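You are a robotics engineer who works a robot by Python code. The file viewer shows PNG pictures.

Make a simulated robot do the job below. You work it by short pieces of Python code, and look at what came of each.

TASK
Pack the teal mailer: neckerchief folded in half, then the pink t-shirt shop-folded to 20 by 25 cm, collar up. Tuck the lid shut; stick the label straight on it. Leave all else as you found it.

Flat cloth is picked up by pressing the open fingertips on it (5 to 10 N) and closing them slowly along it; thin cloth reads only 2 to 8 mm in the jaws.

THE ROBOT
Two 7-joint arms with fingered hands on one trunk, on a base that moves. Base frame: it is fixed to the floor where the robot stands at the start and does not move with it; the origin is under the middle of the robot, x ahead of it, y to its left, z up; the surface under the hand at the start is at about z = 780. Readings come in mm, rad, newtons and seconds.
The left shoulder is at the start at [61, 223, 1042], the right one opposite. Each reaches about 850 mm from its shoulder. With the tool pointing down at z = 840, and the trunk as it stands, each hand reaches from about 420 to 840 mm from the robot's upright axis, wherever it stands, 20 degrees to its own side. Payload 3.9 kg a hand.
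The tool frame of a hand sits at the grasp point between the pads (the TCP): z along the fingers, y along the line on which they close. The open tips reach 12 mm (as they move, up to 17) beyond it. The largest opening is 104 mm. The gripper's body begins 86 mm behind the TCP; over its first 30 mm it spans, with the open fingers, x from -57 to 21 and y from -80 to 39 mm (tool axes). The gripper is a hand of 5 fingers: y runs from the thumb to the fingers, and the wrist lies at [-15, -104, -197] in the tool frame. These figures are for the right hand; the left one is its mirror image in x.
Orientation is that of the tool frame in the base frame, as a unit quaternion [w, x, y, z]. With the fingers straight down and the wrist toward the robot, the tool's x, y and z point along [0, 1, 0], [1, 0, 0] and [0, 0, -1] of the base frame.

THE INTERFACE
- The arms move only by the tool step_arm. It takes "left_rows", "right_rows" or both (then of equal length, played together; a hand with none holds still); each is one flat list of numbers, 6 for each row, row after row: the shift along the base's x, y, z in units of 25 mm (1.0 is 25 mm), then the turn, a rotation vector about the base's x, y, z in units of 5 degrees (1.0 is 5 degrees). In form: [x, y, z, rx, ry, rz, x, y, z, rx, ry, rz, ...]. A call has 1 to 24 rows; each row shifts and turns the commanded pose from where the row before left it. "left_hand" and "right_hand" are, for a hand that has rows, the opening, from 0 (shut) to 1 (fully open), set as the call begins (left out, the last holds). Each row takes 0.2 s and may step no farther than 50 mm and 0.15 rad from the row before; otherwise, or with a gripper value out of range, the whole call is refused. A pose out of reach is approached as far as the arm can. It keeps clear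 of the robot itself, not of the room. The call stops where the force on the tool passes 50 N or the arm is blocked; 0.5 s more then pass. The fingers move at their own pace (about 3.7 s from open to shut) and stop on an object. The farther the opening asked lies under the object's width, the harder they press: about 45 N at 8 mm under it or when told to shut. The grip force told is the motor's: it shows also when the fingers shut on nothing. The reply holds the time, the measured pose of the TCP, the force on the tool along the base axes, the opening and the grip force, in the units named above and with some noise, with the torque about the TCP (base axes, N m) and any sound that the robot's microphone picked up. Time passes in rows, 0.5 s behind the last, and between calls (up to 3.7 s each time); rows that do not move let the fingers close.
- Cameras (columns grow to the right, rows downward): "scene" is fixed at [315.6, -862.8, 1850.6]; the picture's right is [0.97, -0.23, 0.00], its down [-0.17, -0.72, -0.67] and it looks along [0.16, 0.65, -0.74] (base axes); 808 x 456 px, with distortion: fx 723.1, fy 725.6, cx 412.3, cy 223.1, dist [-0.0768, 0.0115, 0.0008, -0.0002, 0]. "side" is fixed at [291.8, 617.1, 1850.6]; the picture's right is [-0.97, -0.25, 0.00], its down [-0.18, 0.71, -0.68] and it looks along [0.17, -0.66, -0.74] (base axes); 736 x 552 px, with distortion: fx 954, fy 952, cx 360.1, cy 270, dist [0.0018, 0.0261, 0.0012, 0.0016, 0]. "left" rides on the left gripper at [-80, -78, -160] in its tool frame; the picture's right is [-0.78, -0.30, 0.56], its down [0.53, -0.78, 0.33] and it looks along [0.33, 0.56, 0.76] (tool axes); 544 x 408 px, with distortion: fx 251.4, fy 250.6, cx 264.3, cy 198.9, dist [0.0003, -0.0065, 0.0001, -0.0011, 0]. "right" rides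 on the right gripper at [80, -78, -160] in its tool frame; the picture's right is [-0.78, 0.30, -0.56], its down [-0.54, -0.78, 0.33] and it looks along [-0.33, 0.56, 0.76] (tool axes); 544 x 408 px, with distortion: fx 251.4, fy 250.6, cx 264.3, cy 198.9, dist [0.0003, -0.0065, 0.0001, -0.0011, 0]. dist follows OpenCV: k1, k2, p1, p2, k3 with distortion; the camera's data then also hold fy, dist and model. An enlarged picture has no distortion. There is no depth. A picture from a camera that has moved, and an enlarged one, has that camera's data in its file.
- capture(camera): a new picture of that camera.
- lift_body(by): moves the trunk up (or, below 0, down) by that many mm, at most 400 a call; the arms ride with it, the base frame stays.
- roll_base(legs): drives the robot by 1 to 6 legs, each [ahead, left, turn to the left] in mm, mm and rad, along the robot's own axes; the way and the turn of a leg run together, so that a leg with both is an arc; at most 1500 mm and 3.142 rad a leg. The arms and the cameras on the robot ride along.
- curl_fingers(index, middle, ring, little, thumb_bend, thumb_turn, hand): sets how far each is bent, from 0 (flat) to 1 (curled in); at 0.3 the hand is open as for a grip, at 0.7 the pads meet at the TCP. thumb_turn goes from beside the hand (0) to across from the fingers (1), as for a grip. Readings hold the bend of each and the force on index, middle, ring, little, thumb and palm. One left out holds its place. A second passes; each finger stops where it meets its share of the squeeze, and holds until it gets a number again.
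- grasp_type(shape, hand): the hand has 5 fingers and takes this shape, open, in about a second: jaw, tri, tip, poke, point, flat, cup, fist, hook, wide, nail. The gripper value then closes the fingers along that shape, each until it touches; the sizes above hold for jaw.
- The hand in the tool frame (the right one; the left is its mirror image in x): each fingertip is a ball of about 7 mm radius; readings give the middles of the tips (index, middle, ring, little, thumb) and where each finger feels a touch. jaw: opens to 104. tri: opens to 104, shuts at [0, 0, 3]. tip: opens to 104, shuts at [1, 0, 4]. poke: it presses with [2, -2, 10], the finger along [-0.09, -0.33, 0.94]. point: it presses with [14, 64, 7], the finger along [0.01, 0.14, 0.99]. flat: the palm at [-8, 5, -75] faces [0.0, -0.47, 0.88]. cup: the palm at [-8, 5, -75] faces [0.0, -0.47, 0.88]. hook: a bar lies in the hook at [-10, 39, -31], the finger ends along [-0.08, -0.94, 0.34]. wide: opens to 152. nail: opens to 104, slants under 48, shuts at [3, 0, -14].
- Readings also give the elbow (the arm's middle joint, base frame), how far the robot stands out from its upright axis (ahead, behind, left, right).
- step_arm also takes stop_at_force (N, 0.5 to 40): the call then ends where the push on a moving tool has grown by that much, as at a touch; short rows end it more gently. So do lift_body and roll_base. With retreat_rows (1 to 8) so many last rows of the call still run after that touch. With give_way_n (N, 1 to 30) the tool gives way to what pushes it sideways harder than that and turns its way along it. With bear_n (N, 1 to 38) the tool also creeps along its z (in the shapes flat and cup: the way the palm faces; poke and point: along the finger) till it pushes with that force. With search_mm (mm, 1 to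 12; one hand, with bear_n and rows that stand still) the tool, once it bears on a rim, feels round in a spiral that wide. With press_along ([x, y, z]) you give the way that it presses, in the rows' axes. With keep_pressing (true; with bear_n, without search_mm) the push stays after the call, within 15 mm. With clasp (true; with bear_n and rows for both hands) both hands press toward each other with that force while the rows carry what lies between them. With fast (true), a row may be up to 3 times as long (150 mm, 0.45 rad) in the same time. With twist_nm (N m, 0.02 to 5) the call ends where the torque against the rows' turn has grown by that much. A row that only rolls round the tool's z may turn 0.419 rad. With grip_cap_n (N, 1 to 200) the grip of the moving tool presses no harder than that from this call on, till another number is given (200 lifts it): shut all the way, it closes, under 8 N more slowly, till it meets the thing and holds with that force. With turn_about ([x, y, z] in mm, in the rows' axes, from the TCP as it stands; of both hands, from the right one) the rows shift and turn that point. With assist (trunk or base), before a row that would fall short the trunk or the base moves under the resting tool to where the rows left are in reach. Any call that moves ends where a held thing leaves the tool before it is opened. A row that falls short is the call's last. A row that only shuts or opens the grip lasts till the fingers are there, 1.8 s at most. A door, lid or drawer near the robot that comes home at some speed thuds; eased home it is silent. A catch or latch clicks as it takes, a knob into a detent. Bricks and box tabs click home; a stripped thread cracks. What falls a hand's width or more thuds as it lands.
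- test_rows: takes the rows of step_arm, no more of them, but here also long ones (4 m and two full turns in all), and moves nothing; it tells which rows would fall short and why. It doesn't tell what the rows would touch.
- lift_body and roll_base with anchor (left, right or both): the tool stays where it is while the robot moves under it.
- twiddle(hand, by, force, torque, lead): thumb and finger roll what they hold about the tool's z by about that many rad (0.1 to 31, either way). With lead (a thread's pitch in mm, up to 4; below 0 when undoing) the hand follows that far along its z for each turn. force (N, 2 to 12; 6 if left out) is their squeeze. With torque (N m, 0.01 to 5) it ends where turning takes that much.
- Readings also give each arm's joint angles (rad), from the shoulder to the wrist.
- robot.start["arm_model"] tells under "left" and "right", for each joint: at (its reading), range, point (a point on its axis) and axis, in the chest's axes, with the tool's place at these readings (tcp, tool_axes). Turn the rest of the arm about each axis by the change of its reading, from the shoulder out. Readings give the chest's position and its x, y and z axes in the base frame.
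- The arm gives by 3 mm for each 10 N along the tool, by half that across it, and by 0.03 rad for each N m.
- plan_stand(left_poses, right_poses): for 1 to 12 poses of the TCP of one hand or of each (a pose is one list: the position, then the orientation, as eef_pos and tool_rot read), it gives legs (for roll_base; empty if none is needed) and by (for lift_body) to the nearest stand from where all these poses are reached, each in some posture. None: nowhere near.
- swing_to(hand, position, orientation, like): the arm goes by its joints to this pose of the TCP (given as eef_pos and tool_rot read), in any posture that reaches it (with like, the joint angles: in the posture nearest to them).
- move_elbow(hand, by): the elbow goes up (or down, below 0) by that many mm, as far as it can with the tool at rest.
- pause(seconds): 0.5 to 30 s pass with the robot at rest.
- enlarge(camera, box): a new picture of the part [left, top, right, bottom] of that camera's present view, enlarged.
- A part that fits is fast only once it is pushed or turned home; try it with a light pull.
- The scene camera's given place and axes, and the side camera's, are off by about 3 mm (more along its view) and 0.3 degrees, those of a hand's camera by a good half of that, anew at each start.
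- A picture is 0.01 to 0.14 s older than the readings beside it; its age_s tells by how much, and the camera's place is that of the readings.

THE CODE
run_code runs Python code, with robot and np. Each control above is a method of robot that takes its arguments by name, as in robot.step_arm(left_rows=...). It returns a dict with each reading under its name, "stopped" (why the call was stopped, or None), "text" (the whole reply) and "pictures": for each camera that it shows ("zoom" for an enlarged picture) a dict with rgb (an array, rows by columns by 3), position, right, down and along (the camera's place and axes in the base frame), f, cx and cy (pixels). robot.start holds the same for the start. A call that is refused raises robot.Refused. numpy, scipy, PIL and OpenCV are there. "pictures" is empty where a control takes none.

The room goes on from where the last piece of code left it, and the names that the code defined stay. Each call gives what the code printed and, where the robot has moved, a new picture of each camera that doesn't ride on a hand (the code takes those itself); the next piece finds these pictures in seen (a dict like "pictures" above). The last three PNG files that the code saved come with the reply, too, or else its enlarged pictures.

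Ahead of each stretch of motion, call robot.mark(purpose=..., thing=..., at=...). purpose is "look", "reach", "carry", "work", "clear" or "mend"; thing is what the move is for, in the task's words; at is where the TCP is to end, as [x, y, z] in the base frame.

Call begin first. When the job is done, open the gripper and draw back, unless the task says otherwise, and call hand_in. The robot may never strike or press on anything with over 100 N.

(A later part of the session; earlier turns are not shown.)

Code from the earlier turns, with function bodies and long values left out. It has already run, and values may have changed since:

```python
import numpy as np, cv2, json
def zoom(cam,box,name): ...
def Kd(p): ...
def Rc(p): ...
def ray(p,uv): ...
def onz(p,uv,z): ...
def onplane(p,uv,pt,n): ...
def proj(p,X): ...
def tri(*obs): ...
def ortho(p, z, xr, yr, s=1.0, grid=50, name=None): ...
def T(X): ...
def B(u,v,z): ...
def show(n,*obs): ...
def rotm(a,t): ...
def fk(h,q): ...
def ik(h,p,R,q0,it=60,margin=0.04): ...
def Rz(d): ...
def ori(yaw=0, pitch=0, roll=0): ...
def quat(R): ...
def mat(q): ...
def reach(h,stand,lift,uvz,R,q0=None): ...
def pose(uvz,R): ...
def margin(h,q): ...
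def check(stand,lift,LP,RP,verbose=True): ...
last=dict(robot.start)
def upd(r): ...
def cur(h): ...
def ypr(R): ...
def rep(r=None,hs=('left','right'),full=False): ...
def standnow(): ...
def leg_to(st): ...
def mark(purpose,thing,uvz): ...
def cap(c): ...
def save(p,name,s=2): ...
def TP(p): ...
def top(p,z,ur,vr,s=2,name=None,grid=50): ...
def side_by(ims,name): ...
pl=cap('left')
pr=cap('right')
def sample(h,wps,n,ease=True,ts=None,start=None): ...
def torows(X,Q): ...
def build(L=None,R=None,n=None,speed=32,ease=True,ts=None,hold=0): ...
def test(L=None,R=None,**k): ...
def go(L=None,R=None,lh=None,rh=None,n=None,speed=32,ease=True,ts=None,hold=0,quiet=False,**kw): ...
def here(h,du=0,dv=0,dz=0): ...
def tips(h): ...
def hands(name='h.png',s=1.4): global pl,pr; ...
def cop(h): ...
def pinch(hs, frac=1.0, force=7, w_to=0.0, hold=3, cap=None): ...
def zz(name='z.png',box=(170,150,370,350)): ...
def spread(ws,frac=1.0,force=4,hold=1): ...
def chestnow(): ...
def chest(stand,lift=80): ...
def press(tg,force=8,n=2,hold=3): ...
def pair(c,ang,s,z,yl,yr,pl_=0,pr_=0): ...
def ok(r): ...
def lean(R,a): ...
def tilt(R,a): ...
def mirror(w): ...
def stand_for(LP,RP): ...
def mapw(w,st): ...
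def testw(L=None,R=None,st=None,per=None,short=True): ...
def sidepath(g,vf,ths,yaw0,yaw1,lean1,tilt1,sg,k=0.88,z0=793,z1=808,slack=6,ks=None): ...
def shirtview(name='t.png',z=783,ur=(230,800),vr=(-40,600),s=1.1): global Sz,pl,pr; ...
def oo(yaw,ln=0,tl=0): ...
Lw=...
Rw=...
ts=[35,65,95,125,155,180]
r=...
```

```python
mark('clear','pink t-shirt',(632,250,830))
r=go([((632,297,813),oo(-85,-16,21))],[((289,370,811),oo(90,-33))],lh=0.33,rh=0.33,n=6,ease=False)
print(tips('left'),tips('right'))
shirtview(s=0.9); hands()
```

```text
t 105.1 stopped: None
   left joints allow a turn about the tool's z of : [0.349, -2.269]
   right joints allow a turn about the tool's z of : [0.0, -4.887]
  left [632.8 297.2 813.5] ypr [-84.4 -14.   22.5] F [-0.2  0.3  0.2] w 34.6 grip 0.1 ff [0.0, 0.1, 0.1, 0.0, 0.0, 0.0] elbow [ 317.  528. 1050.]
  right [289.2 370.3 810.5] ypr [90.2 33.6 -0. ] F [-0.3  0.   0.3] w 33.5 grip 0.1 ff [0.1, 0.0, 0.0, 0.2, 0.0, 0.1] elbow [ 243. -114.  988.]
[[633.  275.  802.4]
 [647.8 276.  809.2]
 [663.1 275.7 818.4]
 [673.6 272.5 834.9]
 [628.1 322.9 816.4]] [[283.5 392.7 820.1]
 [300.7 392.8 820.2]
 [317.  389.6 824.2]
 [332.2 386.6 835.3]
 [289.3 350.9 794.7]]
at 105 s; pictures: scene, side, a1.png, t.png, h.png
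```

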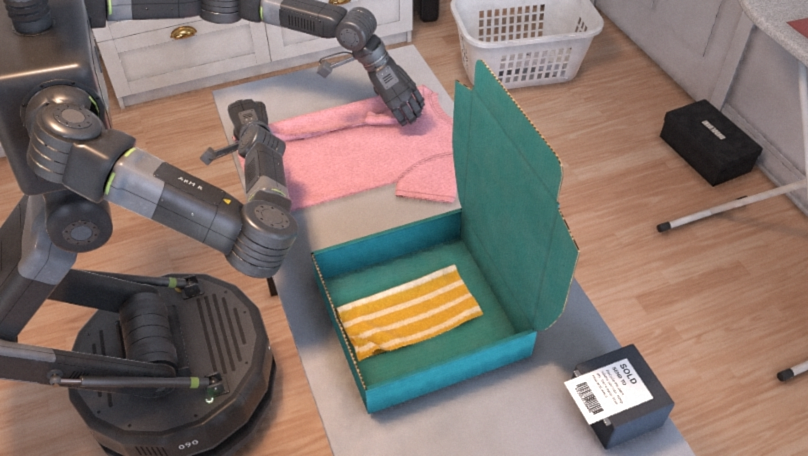

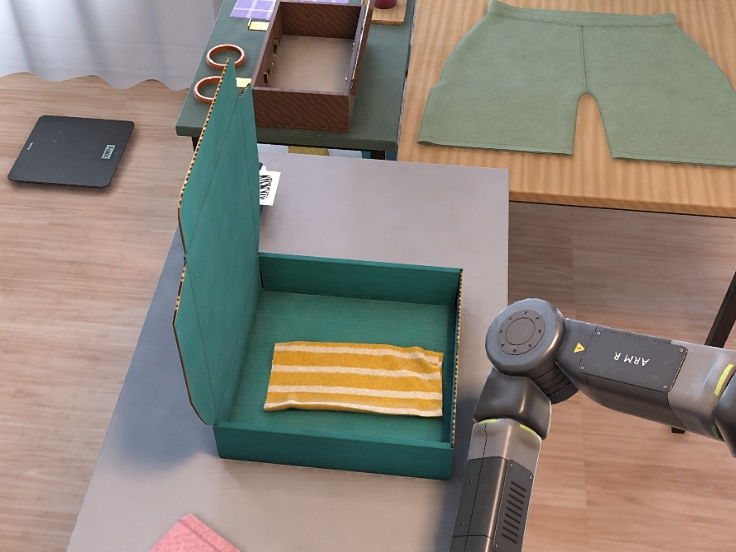

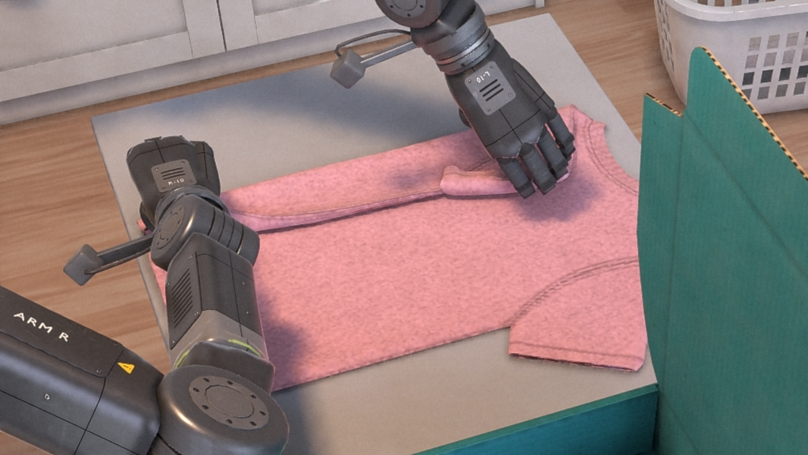

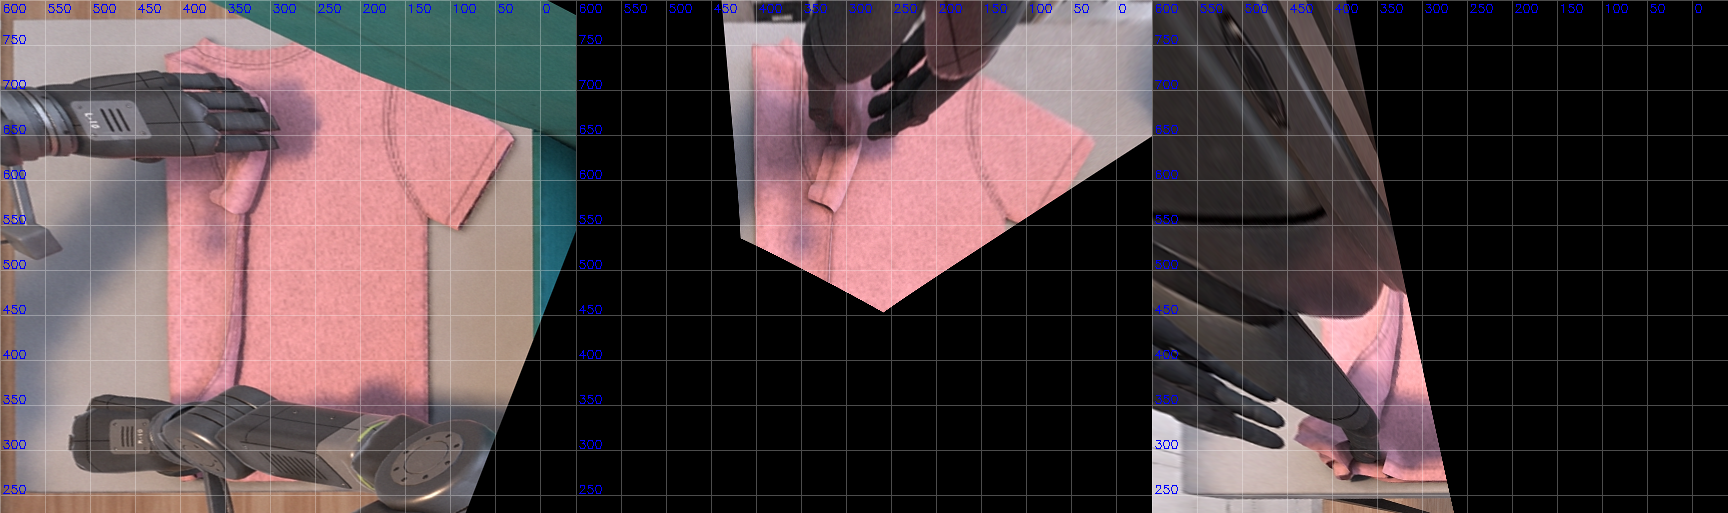

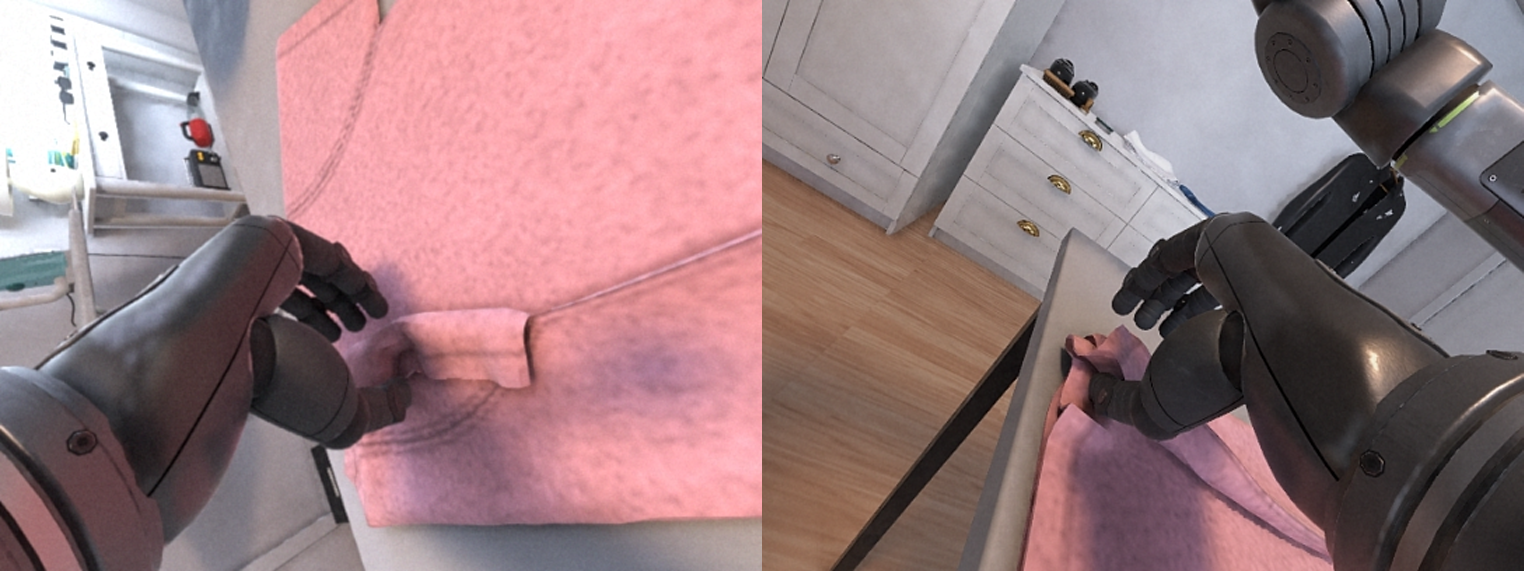

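```python
mark('work','pink t-shirt',(603,222,808))
Lw=[((632,300,808),oo(-82,4,17)),((622,272,807),oo(-80,5,15)),((603,218,807.5),oo(-80,5,15))]
Rw=[((290,373,811),oo(90,-3)),((291,348,807),oo(90,3)),((291,292,806.5),oo(90,3))]
if ok(test(Lw,Rw,ts=[1.3,2,3.3])): r=go(Lw,Rw,ts=[1.3,2,3.3],n=15)
print(tips('left'),tips('right'))
shirtview(s=0.9); hands()
```

```text
rows 13 | every row is in reach
left fingertips at the last pose, as now bent (base frame): [[569.0, 272.0, 805.0], [585.0, 277.0, 809.0], [600.0, 282.0, 817.0], [611.0, 286.0, 832.0], [561.0, 322.0, 801.0]]
right fingertips at the last pose, as now bent (base frame): [[239.0, 351.0, 801.0], [256.0, 353.0, 801.0], [273.0, 356.0, 805.0], [287.0, 362.0, 817.0], [252.0, 304.0, 805.0]]
t 108.5 stopped: None
   left joints allow a turn about the tool's z of : [0.349, -0.349]
   right joints allow a turn about the tool's z of : [2.618, -3.142]
  left [602.5 218.1 807.4] ypr [-79.9   7.4  13.9] F [-0.   0.6 -0.2] w 34.6 grip 0.1 ff [0.0, 0.1, 0.1, 0.1, 0.0, 0.1] elbow [ 306.  520. 1014.]
  right [290.3 292.2 806.8] ypr [89.8 -3.2 -0.1] F [0.  0.2 0.5] w 33.5 grip 0.0 ff [0.0, 0.1, 0.0, 0.0, 0.1, 0.0] elbow [ 286.  -96. 1077.]
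[[601.1 193.4 805.2]
 [616.6 196.  809.8]
 [632.6 198.1 817.1]
 [644.8 200.5 832.6]
 [598.6 243.3 801.1]] [[284.8 315.9 801. ]
 [302.  316.  801.2]
 [318.3 315.7 806.3]
 [333.4 319.8 817. ]
 [290.2 267.2 805.8]]
at 109 s; pictures: scene, side, a1.png, t.png, h.png
```

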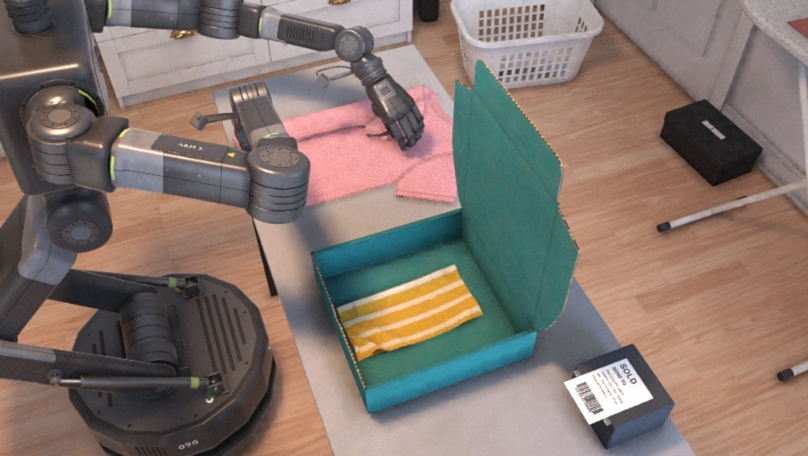

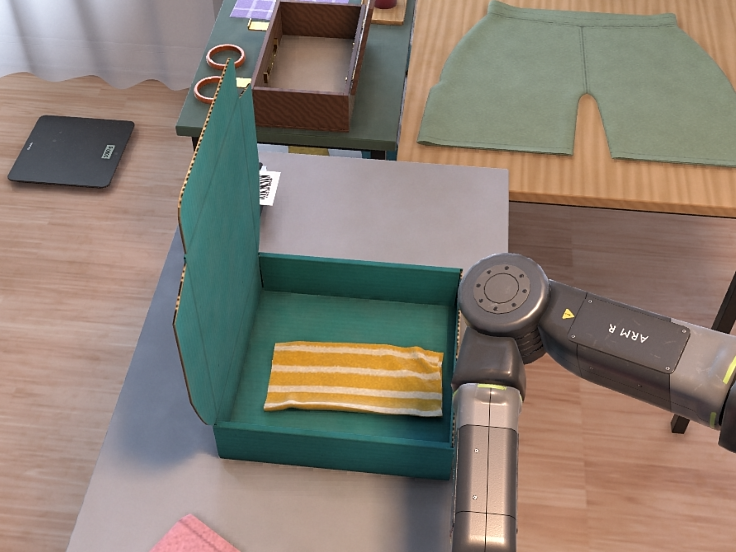

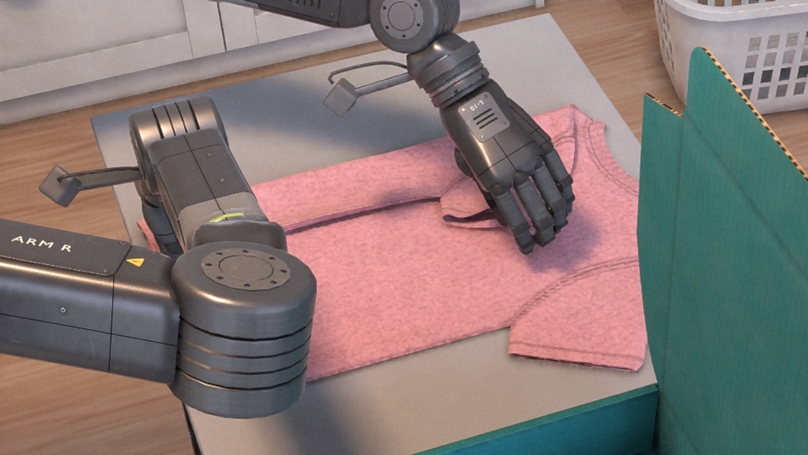

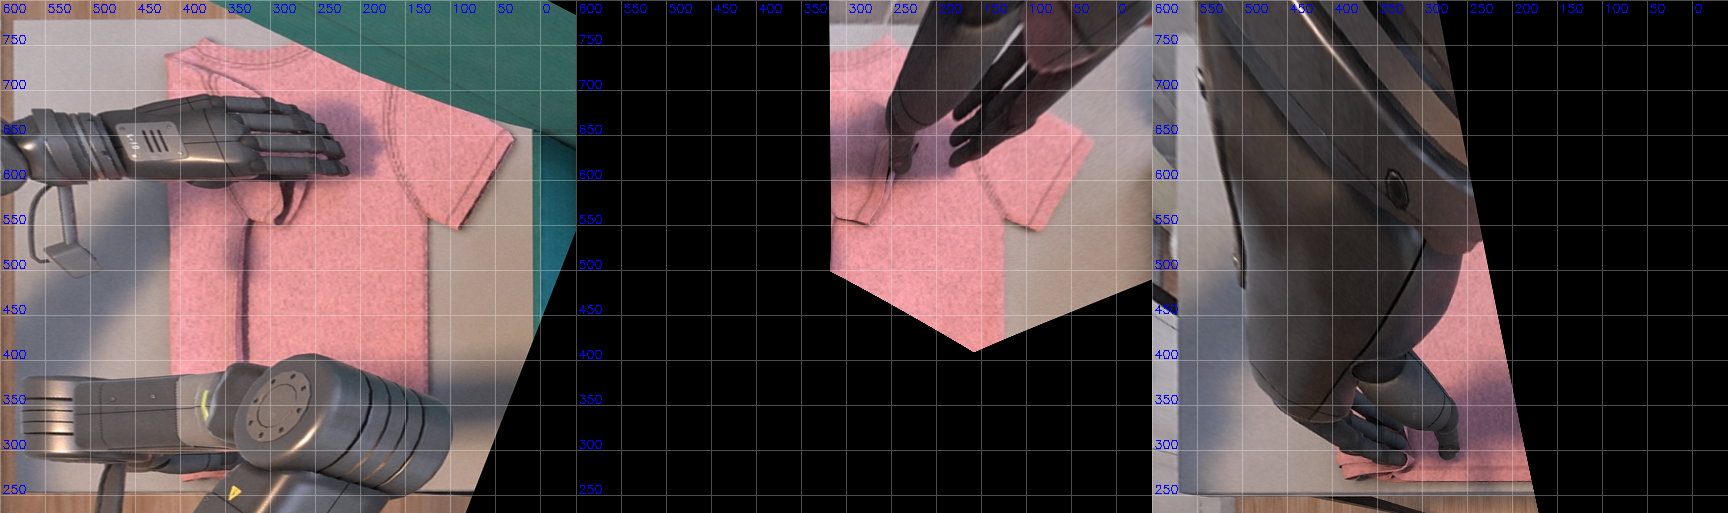

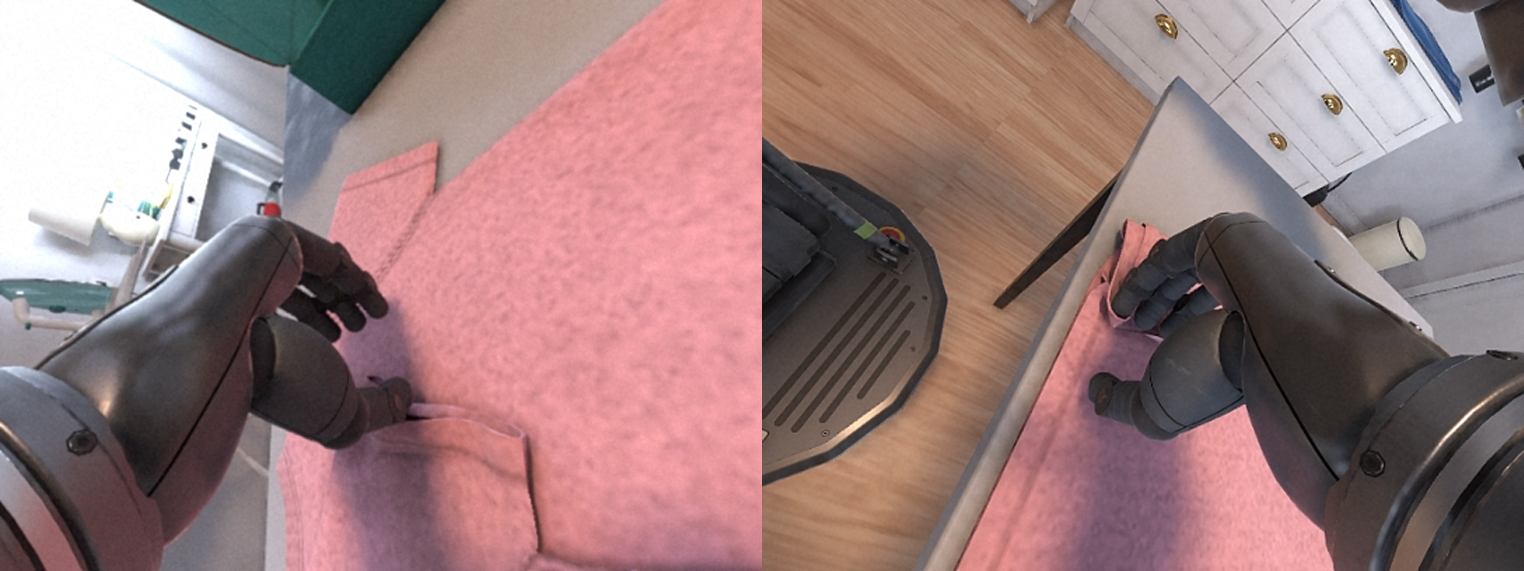

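```python
def rolled(R,a): # lean about the closing axis; a>0 turns the wrist toward the tool's +x
    return R@rotm([0,1,0],-np.radians(a))
Rg=rolled(ori(57,0.6),20)
print('wrist',T(B(617,80,794)+Rg@np.array([-15,-104,-197])),'heel',T(B(617,80,794)+Rg@np.array([-58,-40,-116])),'flange',T(B(617,80,794)+Rg@np.array([-15,-70,-150])))
Lw=[((598,212,830),oo(-80,3,13)),((545,275,875),oo(-80,0,8)),((400,260,870),oo(-85)),((300,165,835),oo(-90)),((288,151,806),ori(-90,-0.3))]
Rw=[((291,275,826),oo(88,2)),((325,150,875),oo(75,0,3)),((490,85,872),rolled(ori(62),14)),((603,80,835),Rg),((615,81,809),Rg)]
mark('reach','pink t-shirt',(616,81,795))
ts=[1,3.2,5.4,7.4,8.4]
if ok(test(Lw,Rw,ts=ts)): r=go(Lw,Rw,lh=0.27,rh=0.29,ts=ts,n=20)
print(tips('left'),tips('right'))
shirtview(s=0.9); hands()
side_by([top(pl,783,(240,480),(60,260),3,grid=20),top(pr,783,(480,720),(-20,180),3,grid=20)],'t2.png')
```

```text
wrist [514.6  20.1 983.2] heel [606.9  37.2 922.4] flange [546.8  40.3 939.3]
rows 27 | every row is in reach
left fingertips at the last pose, as now bent (base frame): [[262.0, 164.0, 802.0], [279.0, 166.0, 802.0], [296.0, 167.0, 806.0], [311.0, 168.0, 818.0], [261.0, 214.0, 803.0]]
right fingertips at the last pose, as now bent (base frame): [[605.0, 187.0, 803.0], [620.0, 180.0, 809.0], [633.0, 174.0, 819.0], [643.0, 172.0, 835.0], [589.0, 140.0, 806.0]]
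t 115.4 stopped: None
   left joints allow a turn about the tool's z of : [2.443, -1.571]
   right joints allow a turn about the tool's z of : [0.0, -1.047]
  left [288.2 150.6 806.1] ypr [-90.   -0.1   0.1] F [0.1 0.2 0.5] w 28.1 grip 0.0 ff [0.0, 0.0, 0.0, 0.0, 0.0, 0.1] elbow [296. 559. 998.]
  right [615.6  80.2 808.7] ypr [ 57.1   0.6 -19.7] F [ 0.1 -0.2  0.1] w 31.3 grip 0.0 ff [0.1, 0.0, 0.1, 0.1, 0.0, 0.0] elbow [ 264. -133. 1084.]
[[281.7 129.6 802.2]
 [299.7 128.3 803.2]
 [315.9 128.6 806.3]
 [331.  127.5 818.9]
 [288.6 172.7 803.5]] [[624.7 101.2 803.5]
 [638.   92.4 808.5]
 [649.8  83.4 818.7]
 [659.5  80.2 834.9]
 [604.7  60.8 805.1]]
at 115 s; pictures: scene, side, t.png, h.png, t2.png
```

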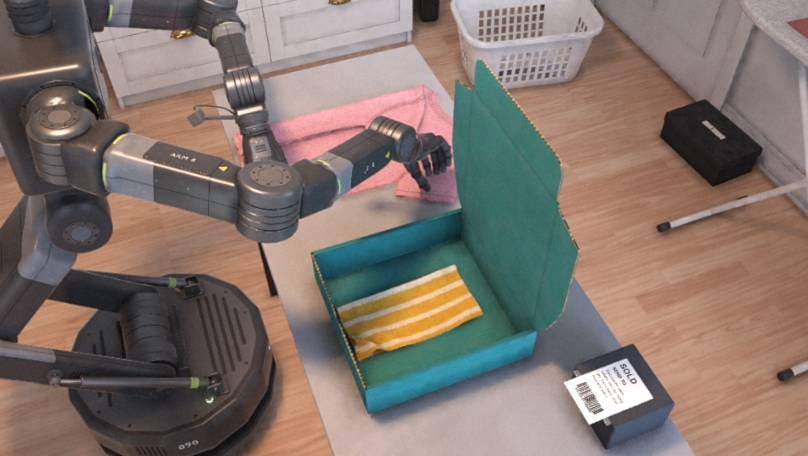

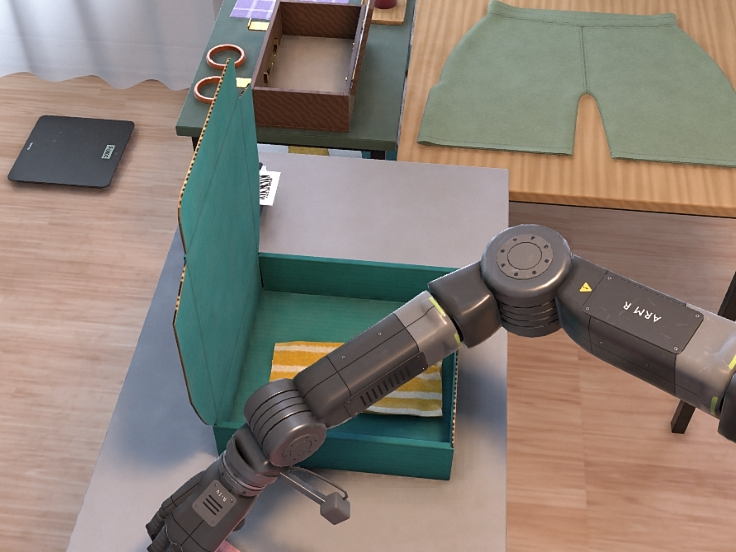

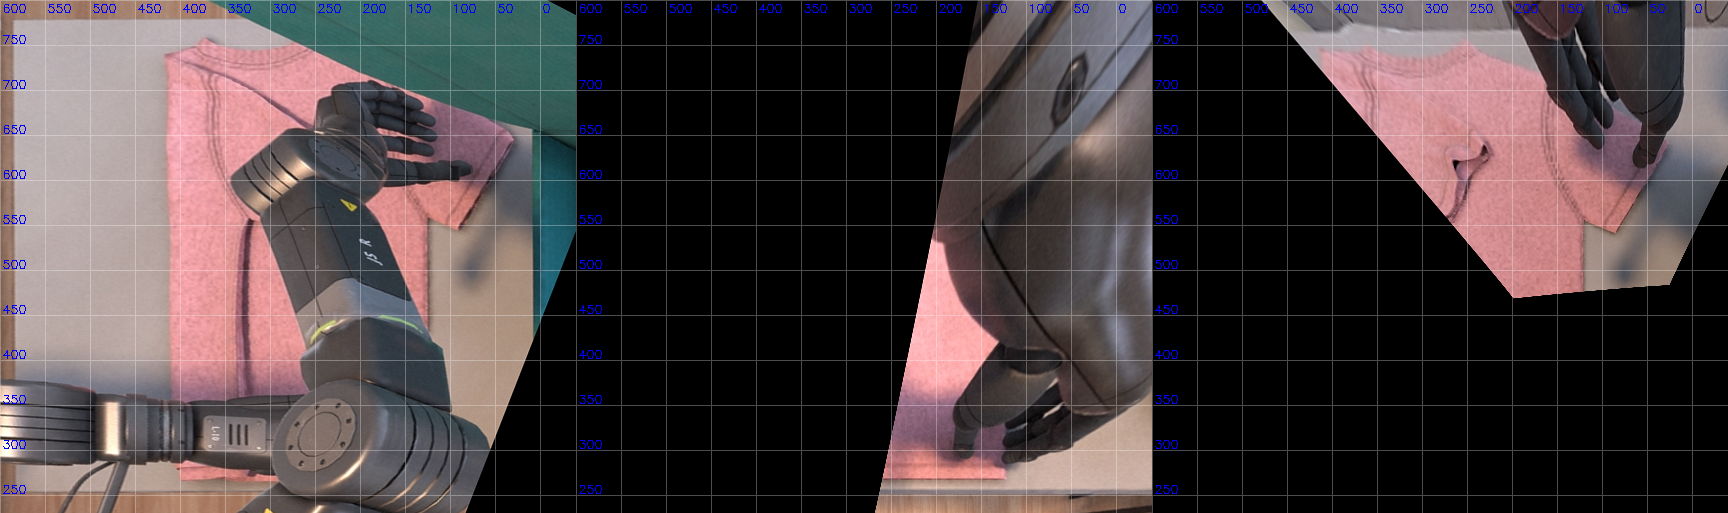

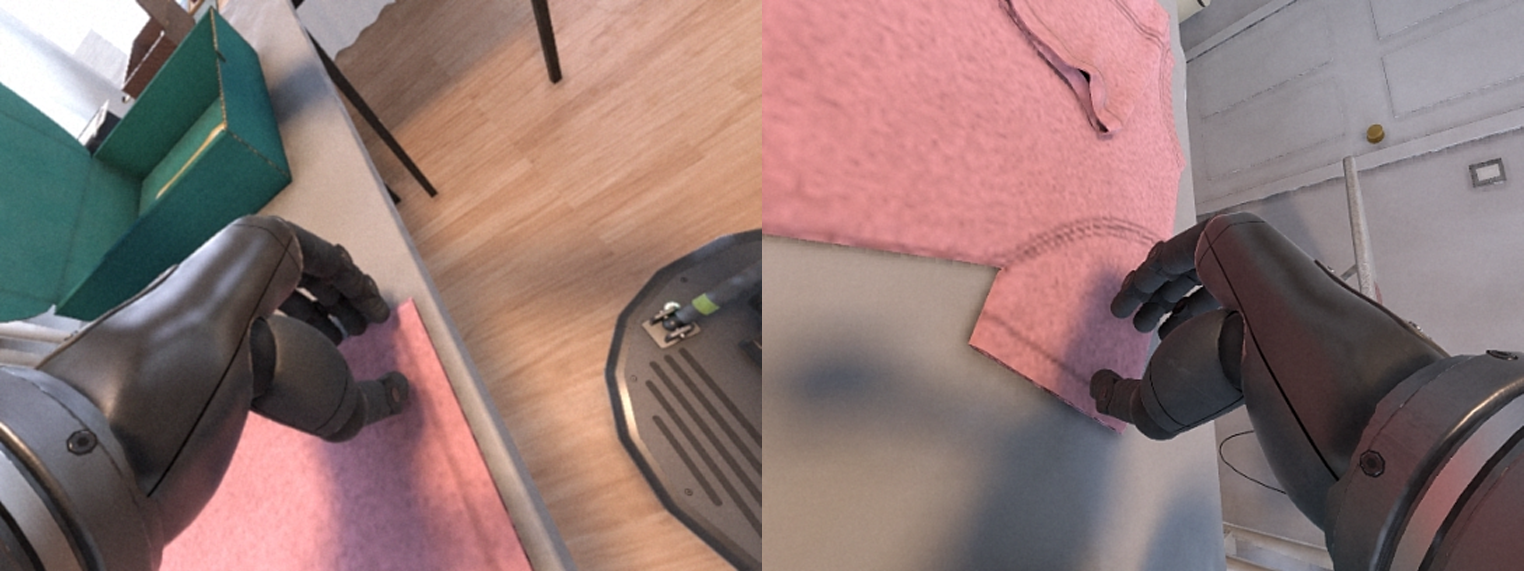

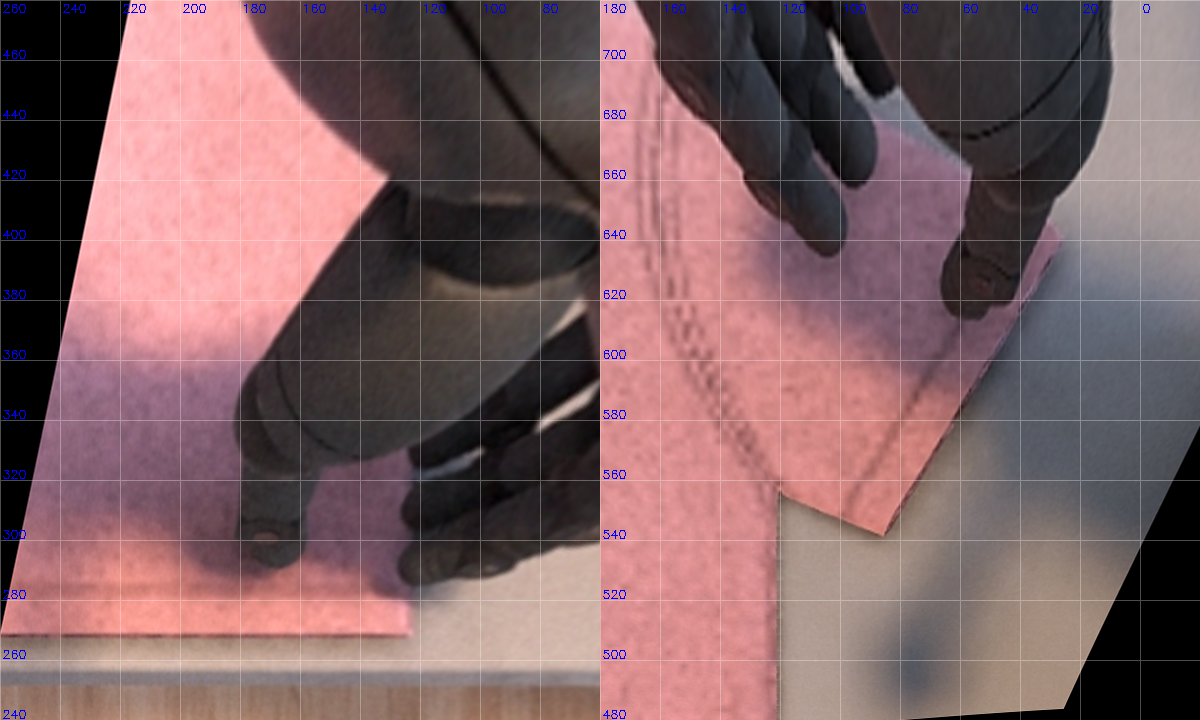

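```python
r=go([((288.5,152,796),ori(-90,-0.4))],[((614,78,798.5),Rg)],n=2,ease=False,quiet=True)
r=upd(robot.step_arm(left_rows=[0]*6*3,right_rows=[0]*6*3,bear_n=8)); rep(r); cop('left');cop('right')
```

```text
t 117.4 stopped: None
   left_mean force : [0.43, 0.71, 6.26]
   right_mean force : [-0.67, 0.29, 3.17]
   right_touch : [[8.9, 21.3, 12.2], None, None, None, None]
   left joints allow a turn about the tool's z of : [2.443, -1.571]
   right joints allow a turn about the tool's z of : [0.0, -1.047]
  left [288.7 151.2 792.6] ypr [-90.   -0.4  -0.1] F [ 0.6  0.9 11. ] w 27.4 grip 0.1 ff [0.0, 0.0, 0.0, 0.1, 0.0, 0.0] elbow [293. 557. 992.]
  right [617.   78.1 793.5] ypr [ 56.6   1.  -20.3] F [-1.5  0.6  6. ] w 32.0 grip 0.0 ff [0.5, 0.0, 0.0, 0.1, 0.1, 0.0] elbow [ 265. -130. 1075.]
left tool F [  0.6  -1.  -11. ] tool T [-0.054 -0.048  0.01 ] centre of pressure x,y [-5.   5.9]
right tool F [-0.6 -0.2 -6.2] tool T [-0.132  0.007  0.017] centre of pressure x,y [ 2.1 21.7]
at 117 s; pictures: scene, side
```

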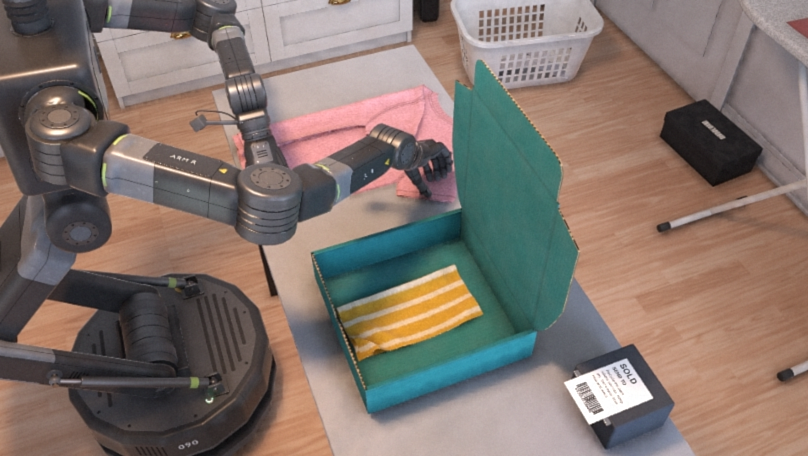

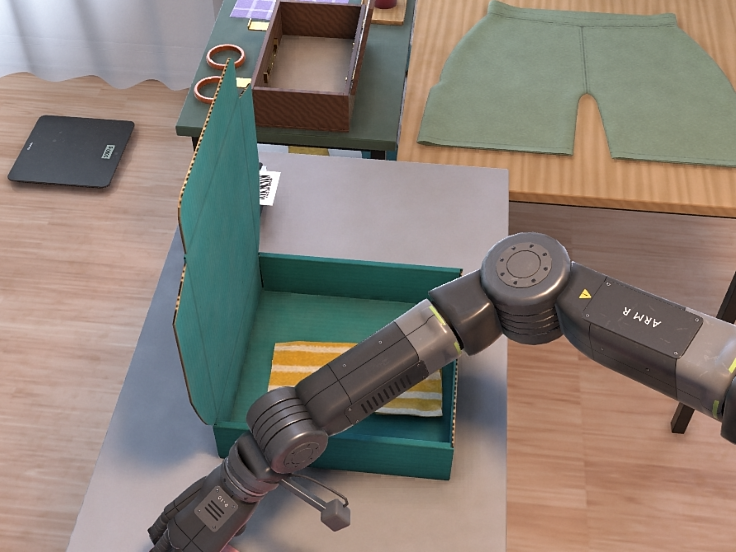

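```python
Rg2=rolled(ori(57,2.8),20)
r=go(R=[(here('right',dz=-1.0)[0],Rg2)],n=1,ease=False,hold=2,bear_n=8); cop('right')
p,R=cur('right'); f=R.T@np.array(last['right_force']); t=R.T@np.array(last['right_wrist_torque']); yc=(t[0]*1000+11*f[1])/f[2]
if -20<yc<14:
    mark('work','pink t-shirt',(630,312,812))
    r=pinch(['left','right'],frac={'left':-1,'right':1},force=8,cap=15); print(last['left_fingertips'],last['right_fingertips'])
    shirtview(s=0.9); hands(); zz(box=(190,170,370,305));
```

```text
t 118.6 stopped: None
   left_mean force : [-0.17, 1.14, 10.83]
   right_mean force : [-0.64, 1.22, 6.35]
   right joints allow a turn about the tool's z of : [0.0, -1.047]
  right [617.9  77.9 792.5] ypr [ 55.9   3.2 -20.1] F [-0.7  1.4  7.4] w 21.2 grip 1.2 ff [0.3, 0.1, 0.0, 0.0, 0.0, 0.0] elbow [ 261. -134. 1071.]
right tool F [-1.2  1.2 -7.4] tool T [-0.03   0.016  0.023] centre of pressure x,y [4.1 2.3]
t 121.0 stopped: None
   left_mean force : [0.06, -0.87, 7.65]
   right_mean force : [-1.09, -1.62, 8.75]
   right_touch : [[8.6, 8.9, 11.0], None, None, None, None]
   left joints allow a turn about the tool's z of : [2.967, -1.571]
   right joints allow a turn about the tool's z of : [0.0, -1.047]
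  left [287.7 163.3 793.1] ypr [-90.1  -0.4  -0.1] F [-0.4 -0.9  7.4] w 0.0 grip 14.6 ff [0.0, 0.1, 0.1, 0.0, 0.1, 0.0] elbow [291. 570. 992.]
  right [622.6  84.2 792.9] ypr [ 55.8   3.1 -20.1] F [-1.9 -0.5  7.9] w 6.8 grip 14.6 ff [0.7, 0.0, 0.0, 0.0, 0.0, 0.1] elbow [ 265. -127. 1070.]
[[-2.9, 5.2, 5.0], [11.2, 2.8, 3.3], [28.2, -0.4, -0.3], [43.0, 1.5, -12.2], [1.3, -8.2, 2.6]] [[5.2, 8.5, 2.6], [-11.1, 6.5, 2.7], [-28.2, 6.0, -1.0], [-42.6, 7.9, -12.4], [-0.3, -5.9, 0.9]]
at 122 s; pictures: scene, side, t.png, h.png, z.png
```

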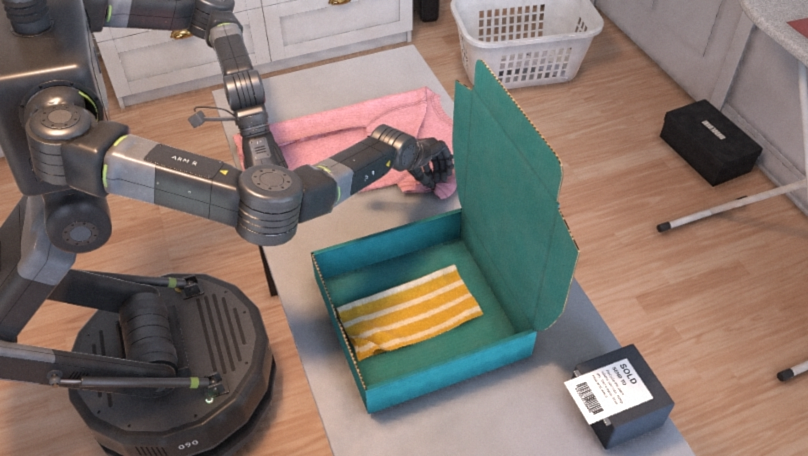

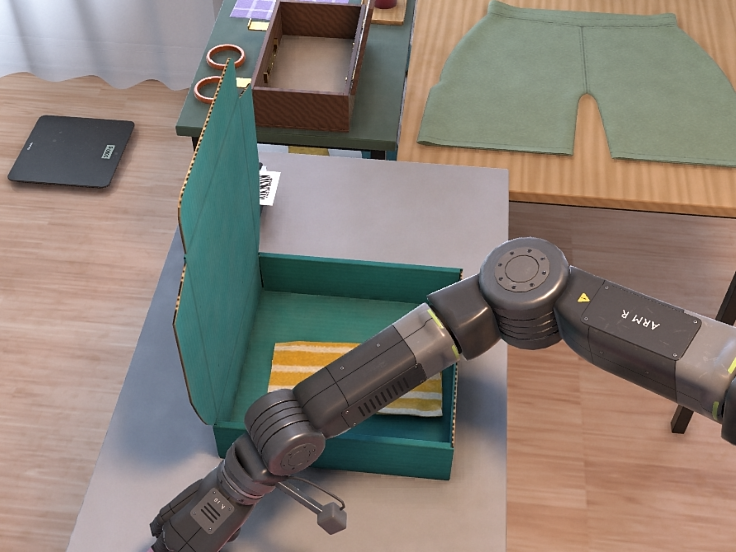

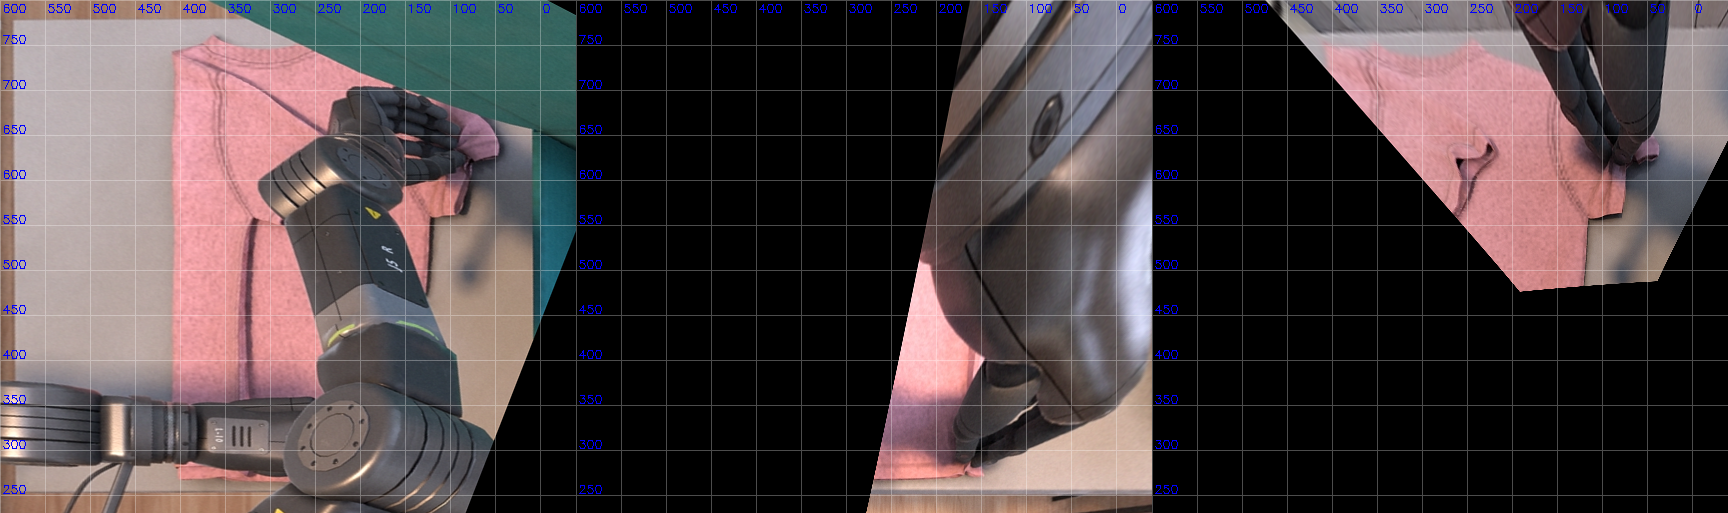

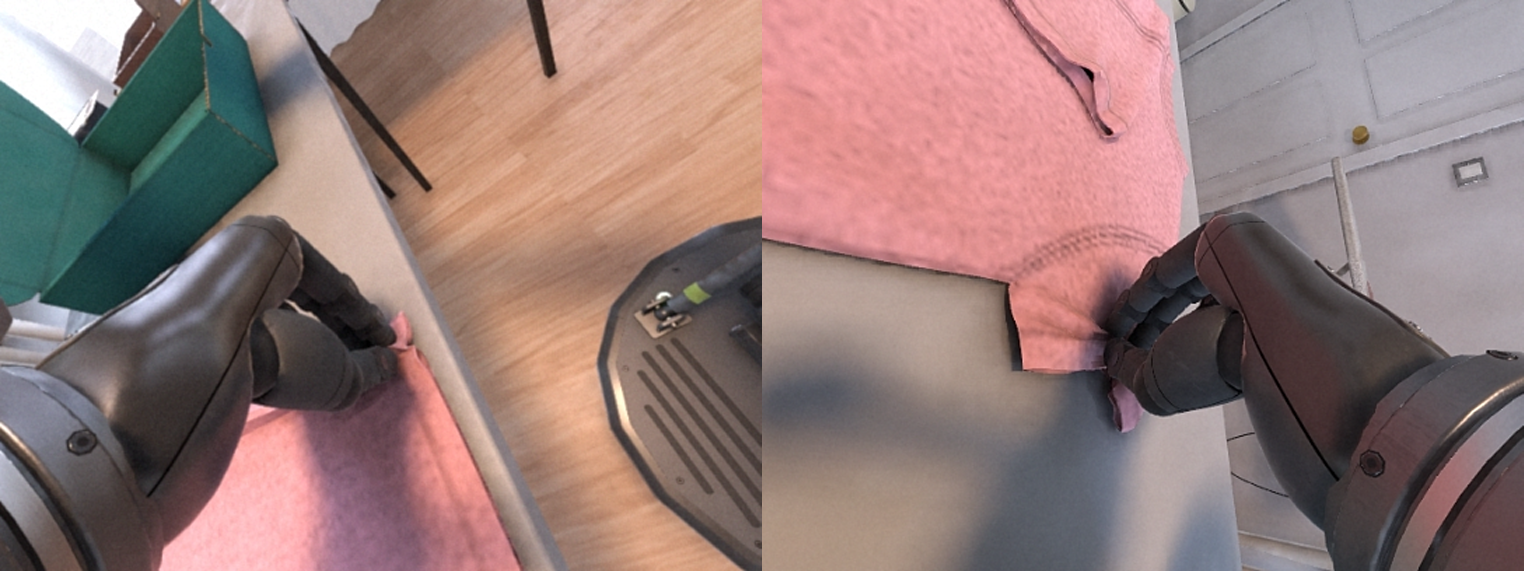

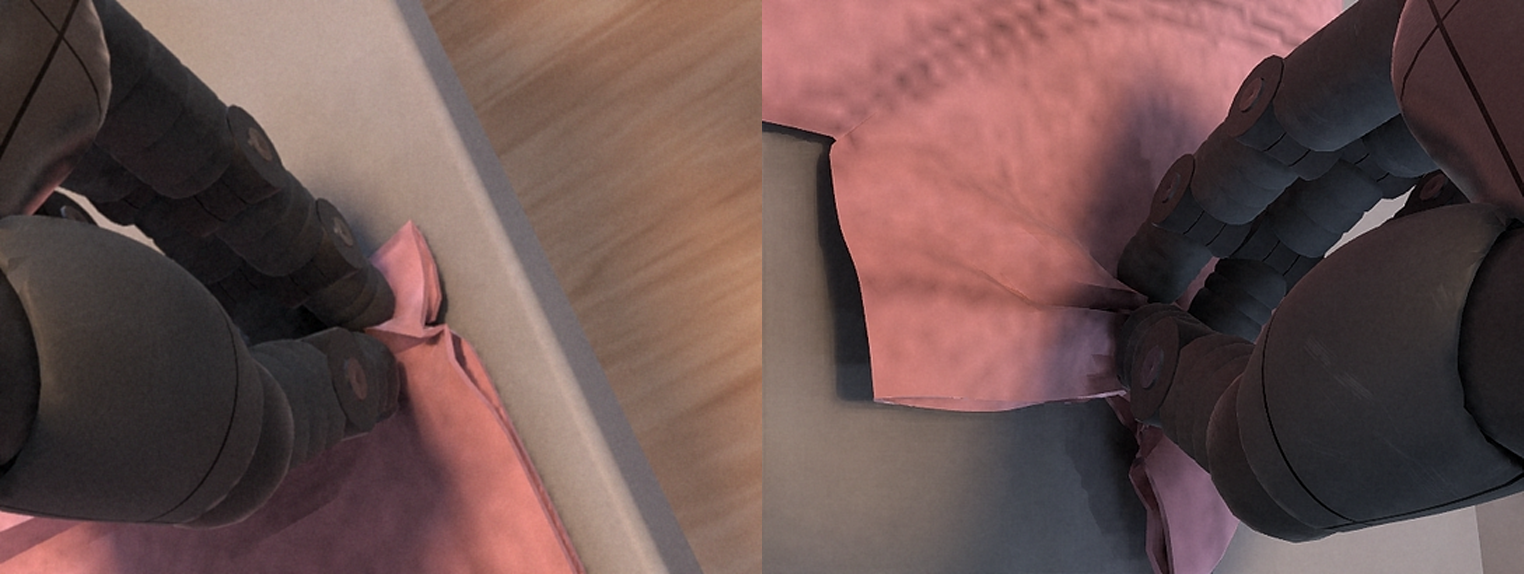

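```python
Lw=[((288,164,808),oo(-90,6))]
Rw=[((624,90,830),rolled(ori(59,1),20))]
r=go(Lw,Rw,n=4)
print(last['left_fingertips'],last['right_fingertips'])
shirtview(s=0.9); hands(); zz(box=(190,170,370,305));
```

```text
t 123.0 stopped: stopped in row 4 (right hand): the held thing left the tool; the commanded pose is now the measured one
   left joints allow a turn about the tool's z of : [3.142, -2.618]
   right joints allow a turn about the tool's z of : [0.0, -1.047]
   stopped in row 4 (right hand) : the held thing left the tool; the commanded pose is now the measured one
  left [288.7 166.2 803.9] ypr [-90.    5.9  -0.1] F [0. 0. 0.] w 0.0 grip 14.6 ff [0.0, 0.0, 0.0, 0.1, 0.0, 0.0] elbow [281. 593. 985.]
  right [623.5  89.7 824.6] ypr [ 59.    0.3 -19.9] F [0.  0.  0.3] w 0.0 grip 2.9 ff [0.1, 0.0, 0.0, 0.1, 0.1, 0.0] elbow [ 269. -126. 1086.]
[[-2.9, 5.2, 5.0], [11.2, 2.8, 3.3], [28.2, -0.4, -0.3], [43.0, 1.5, -12.2], [1.3, -8.2, 2.6]] [[5.8, 7.0, 3.3], [-11.0, 5.1, 3.1], [-28.6, 1.5, -0.3], [-42.5, 3.1, -12.3], [-0.6, -3.1, 0.5]]
at 123 s; pictures: scene, side, t.png, h.png, z.png
```

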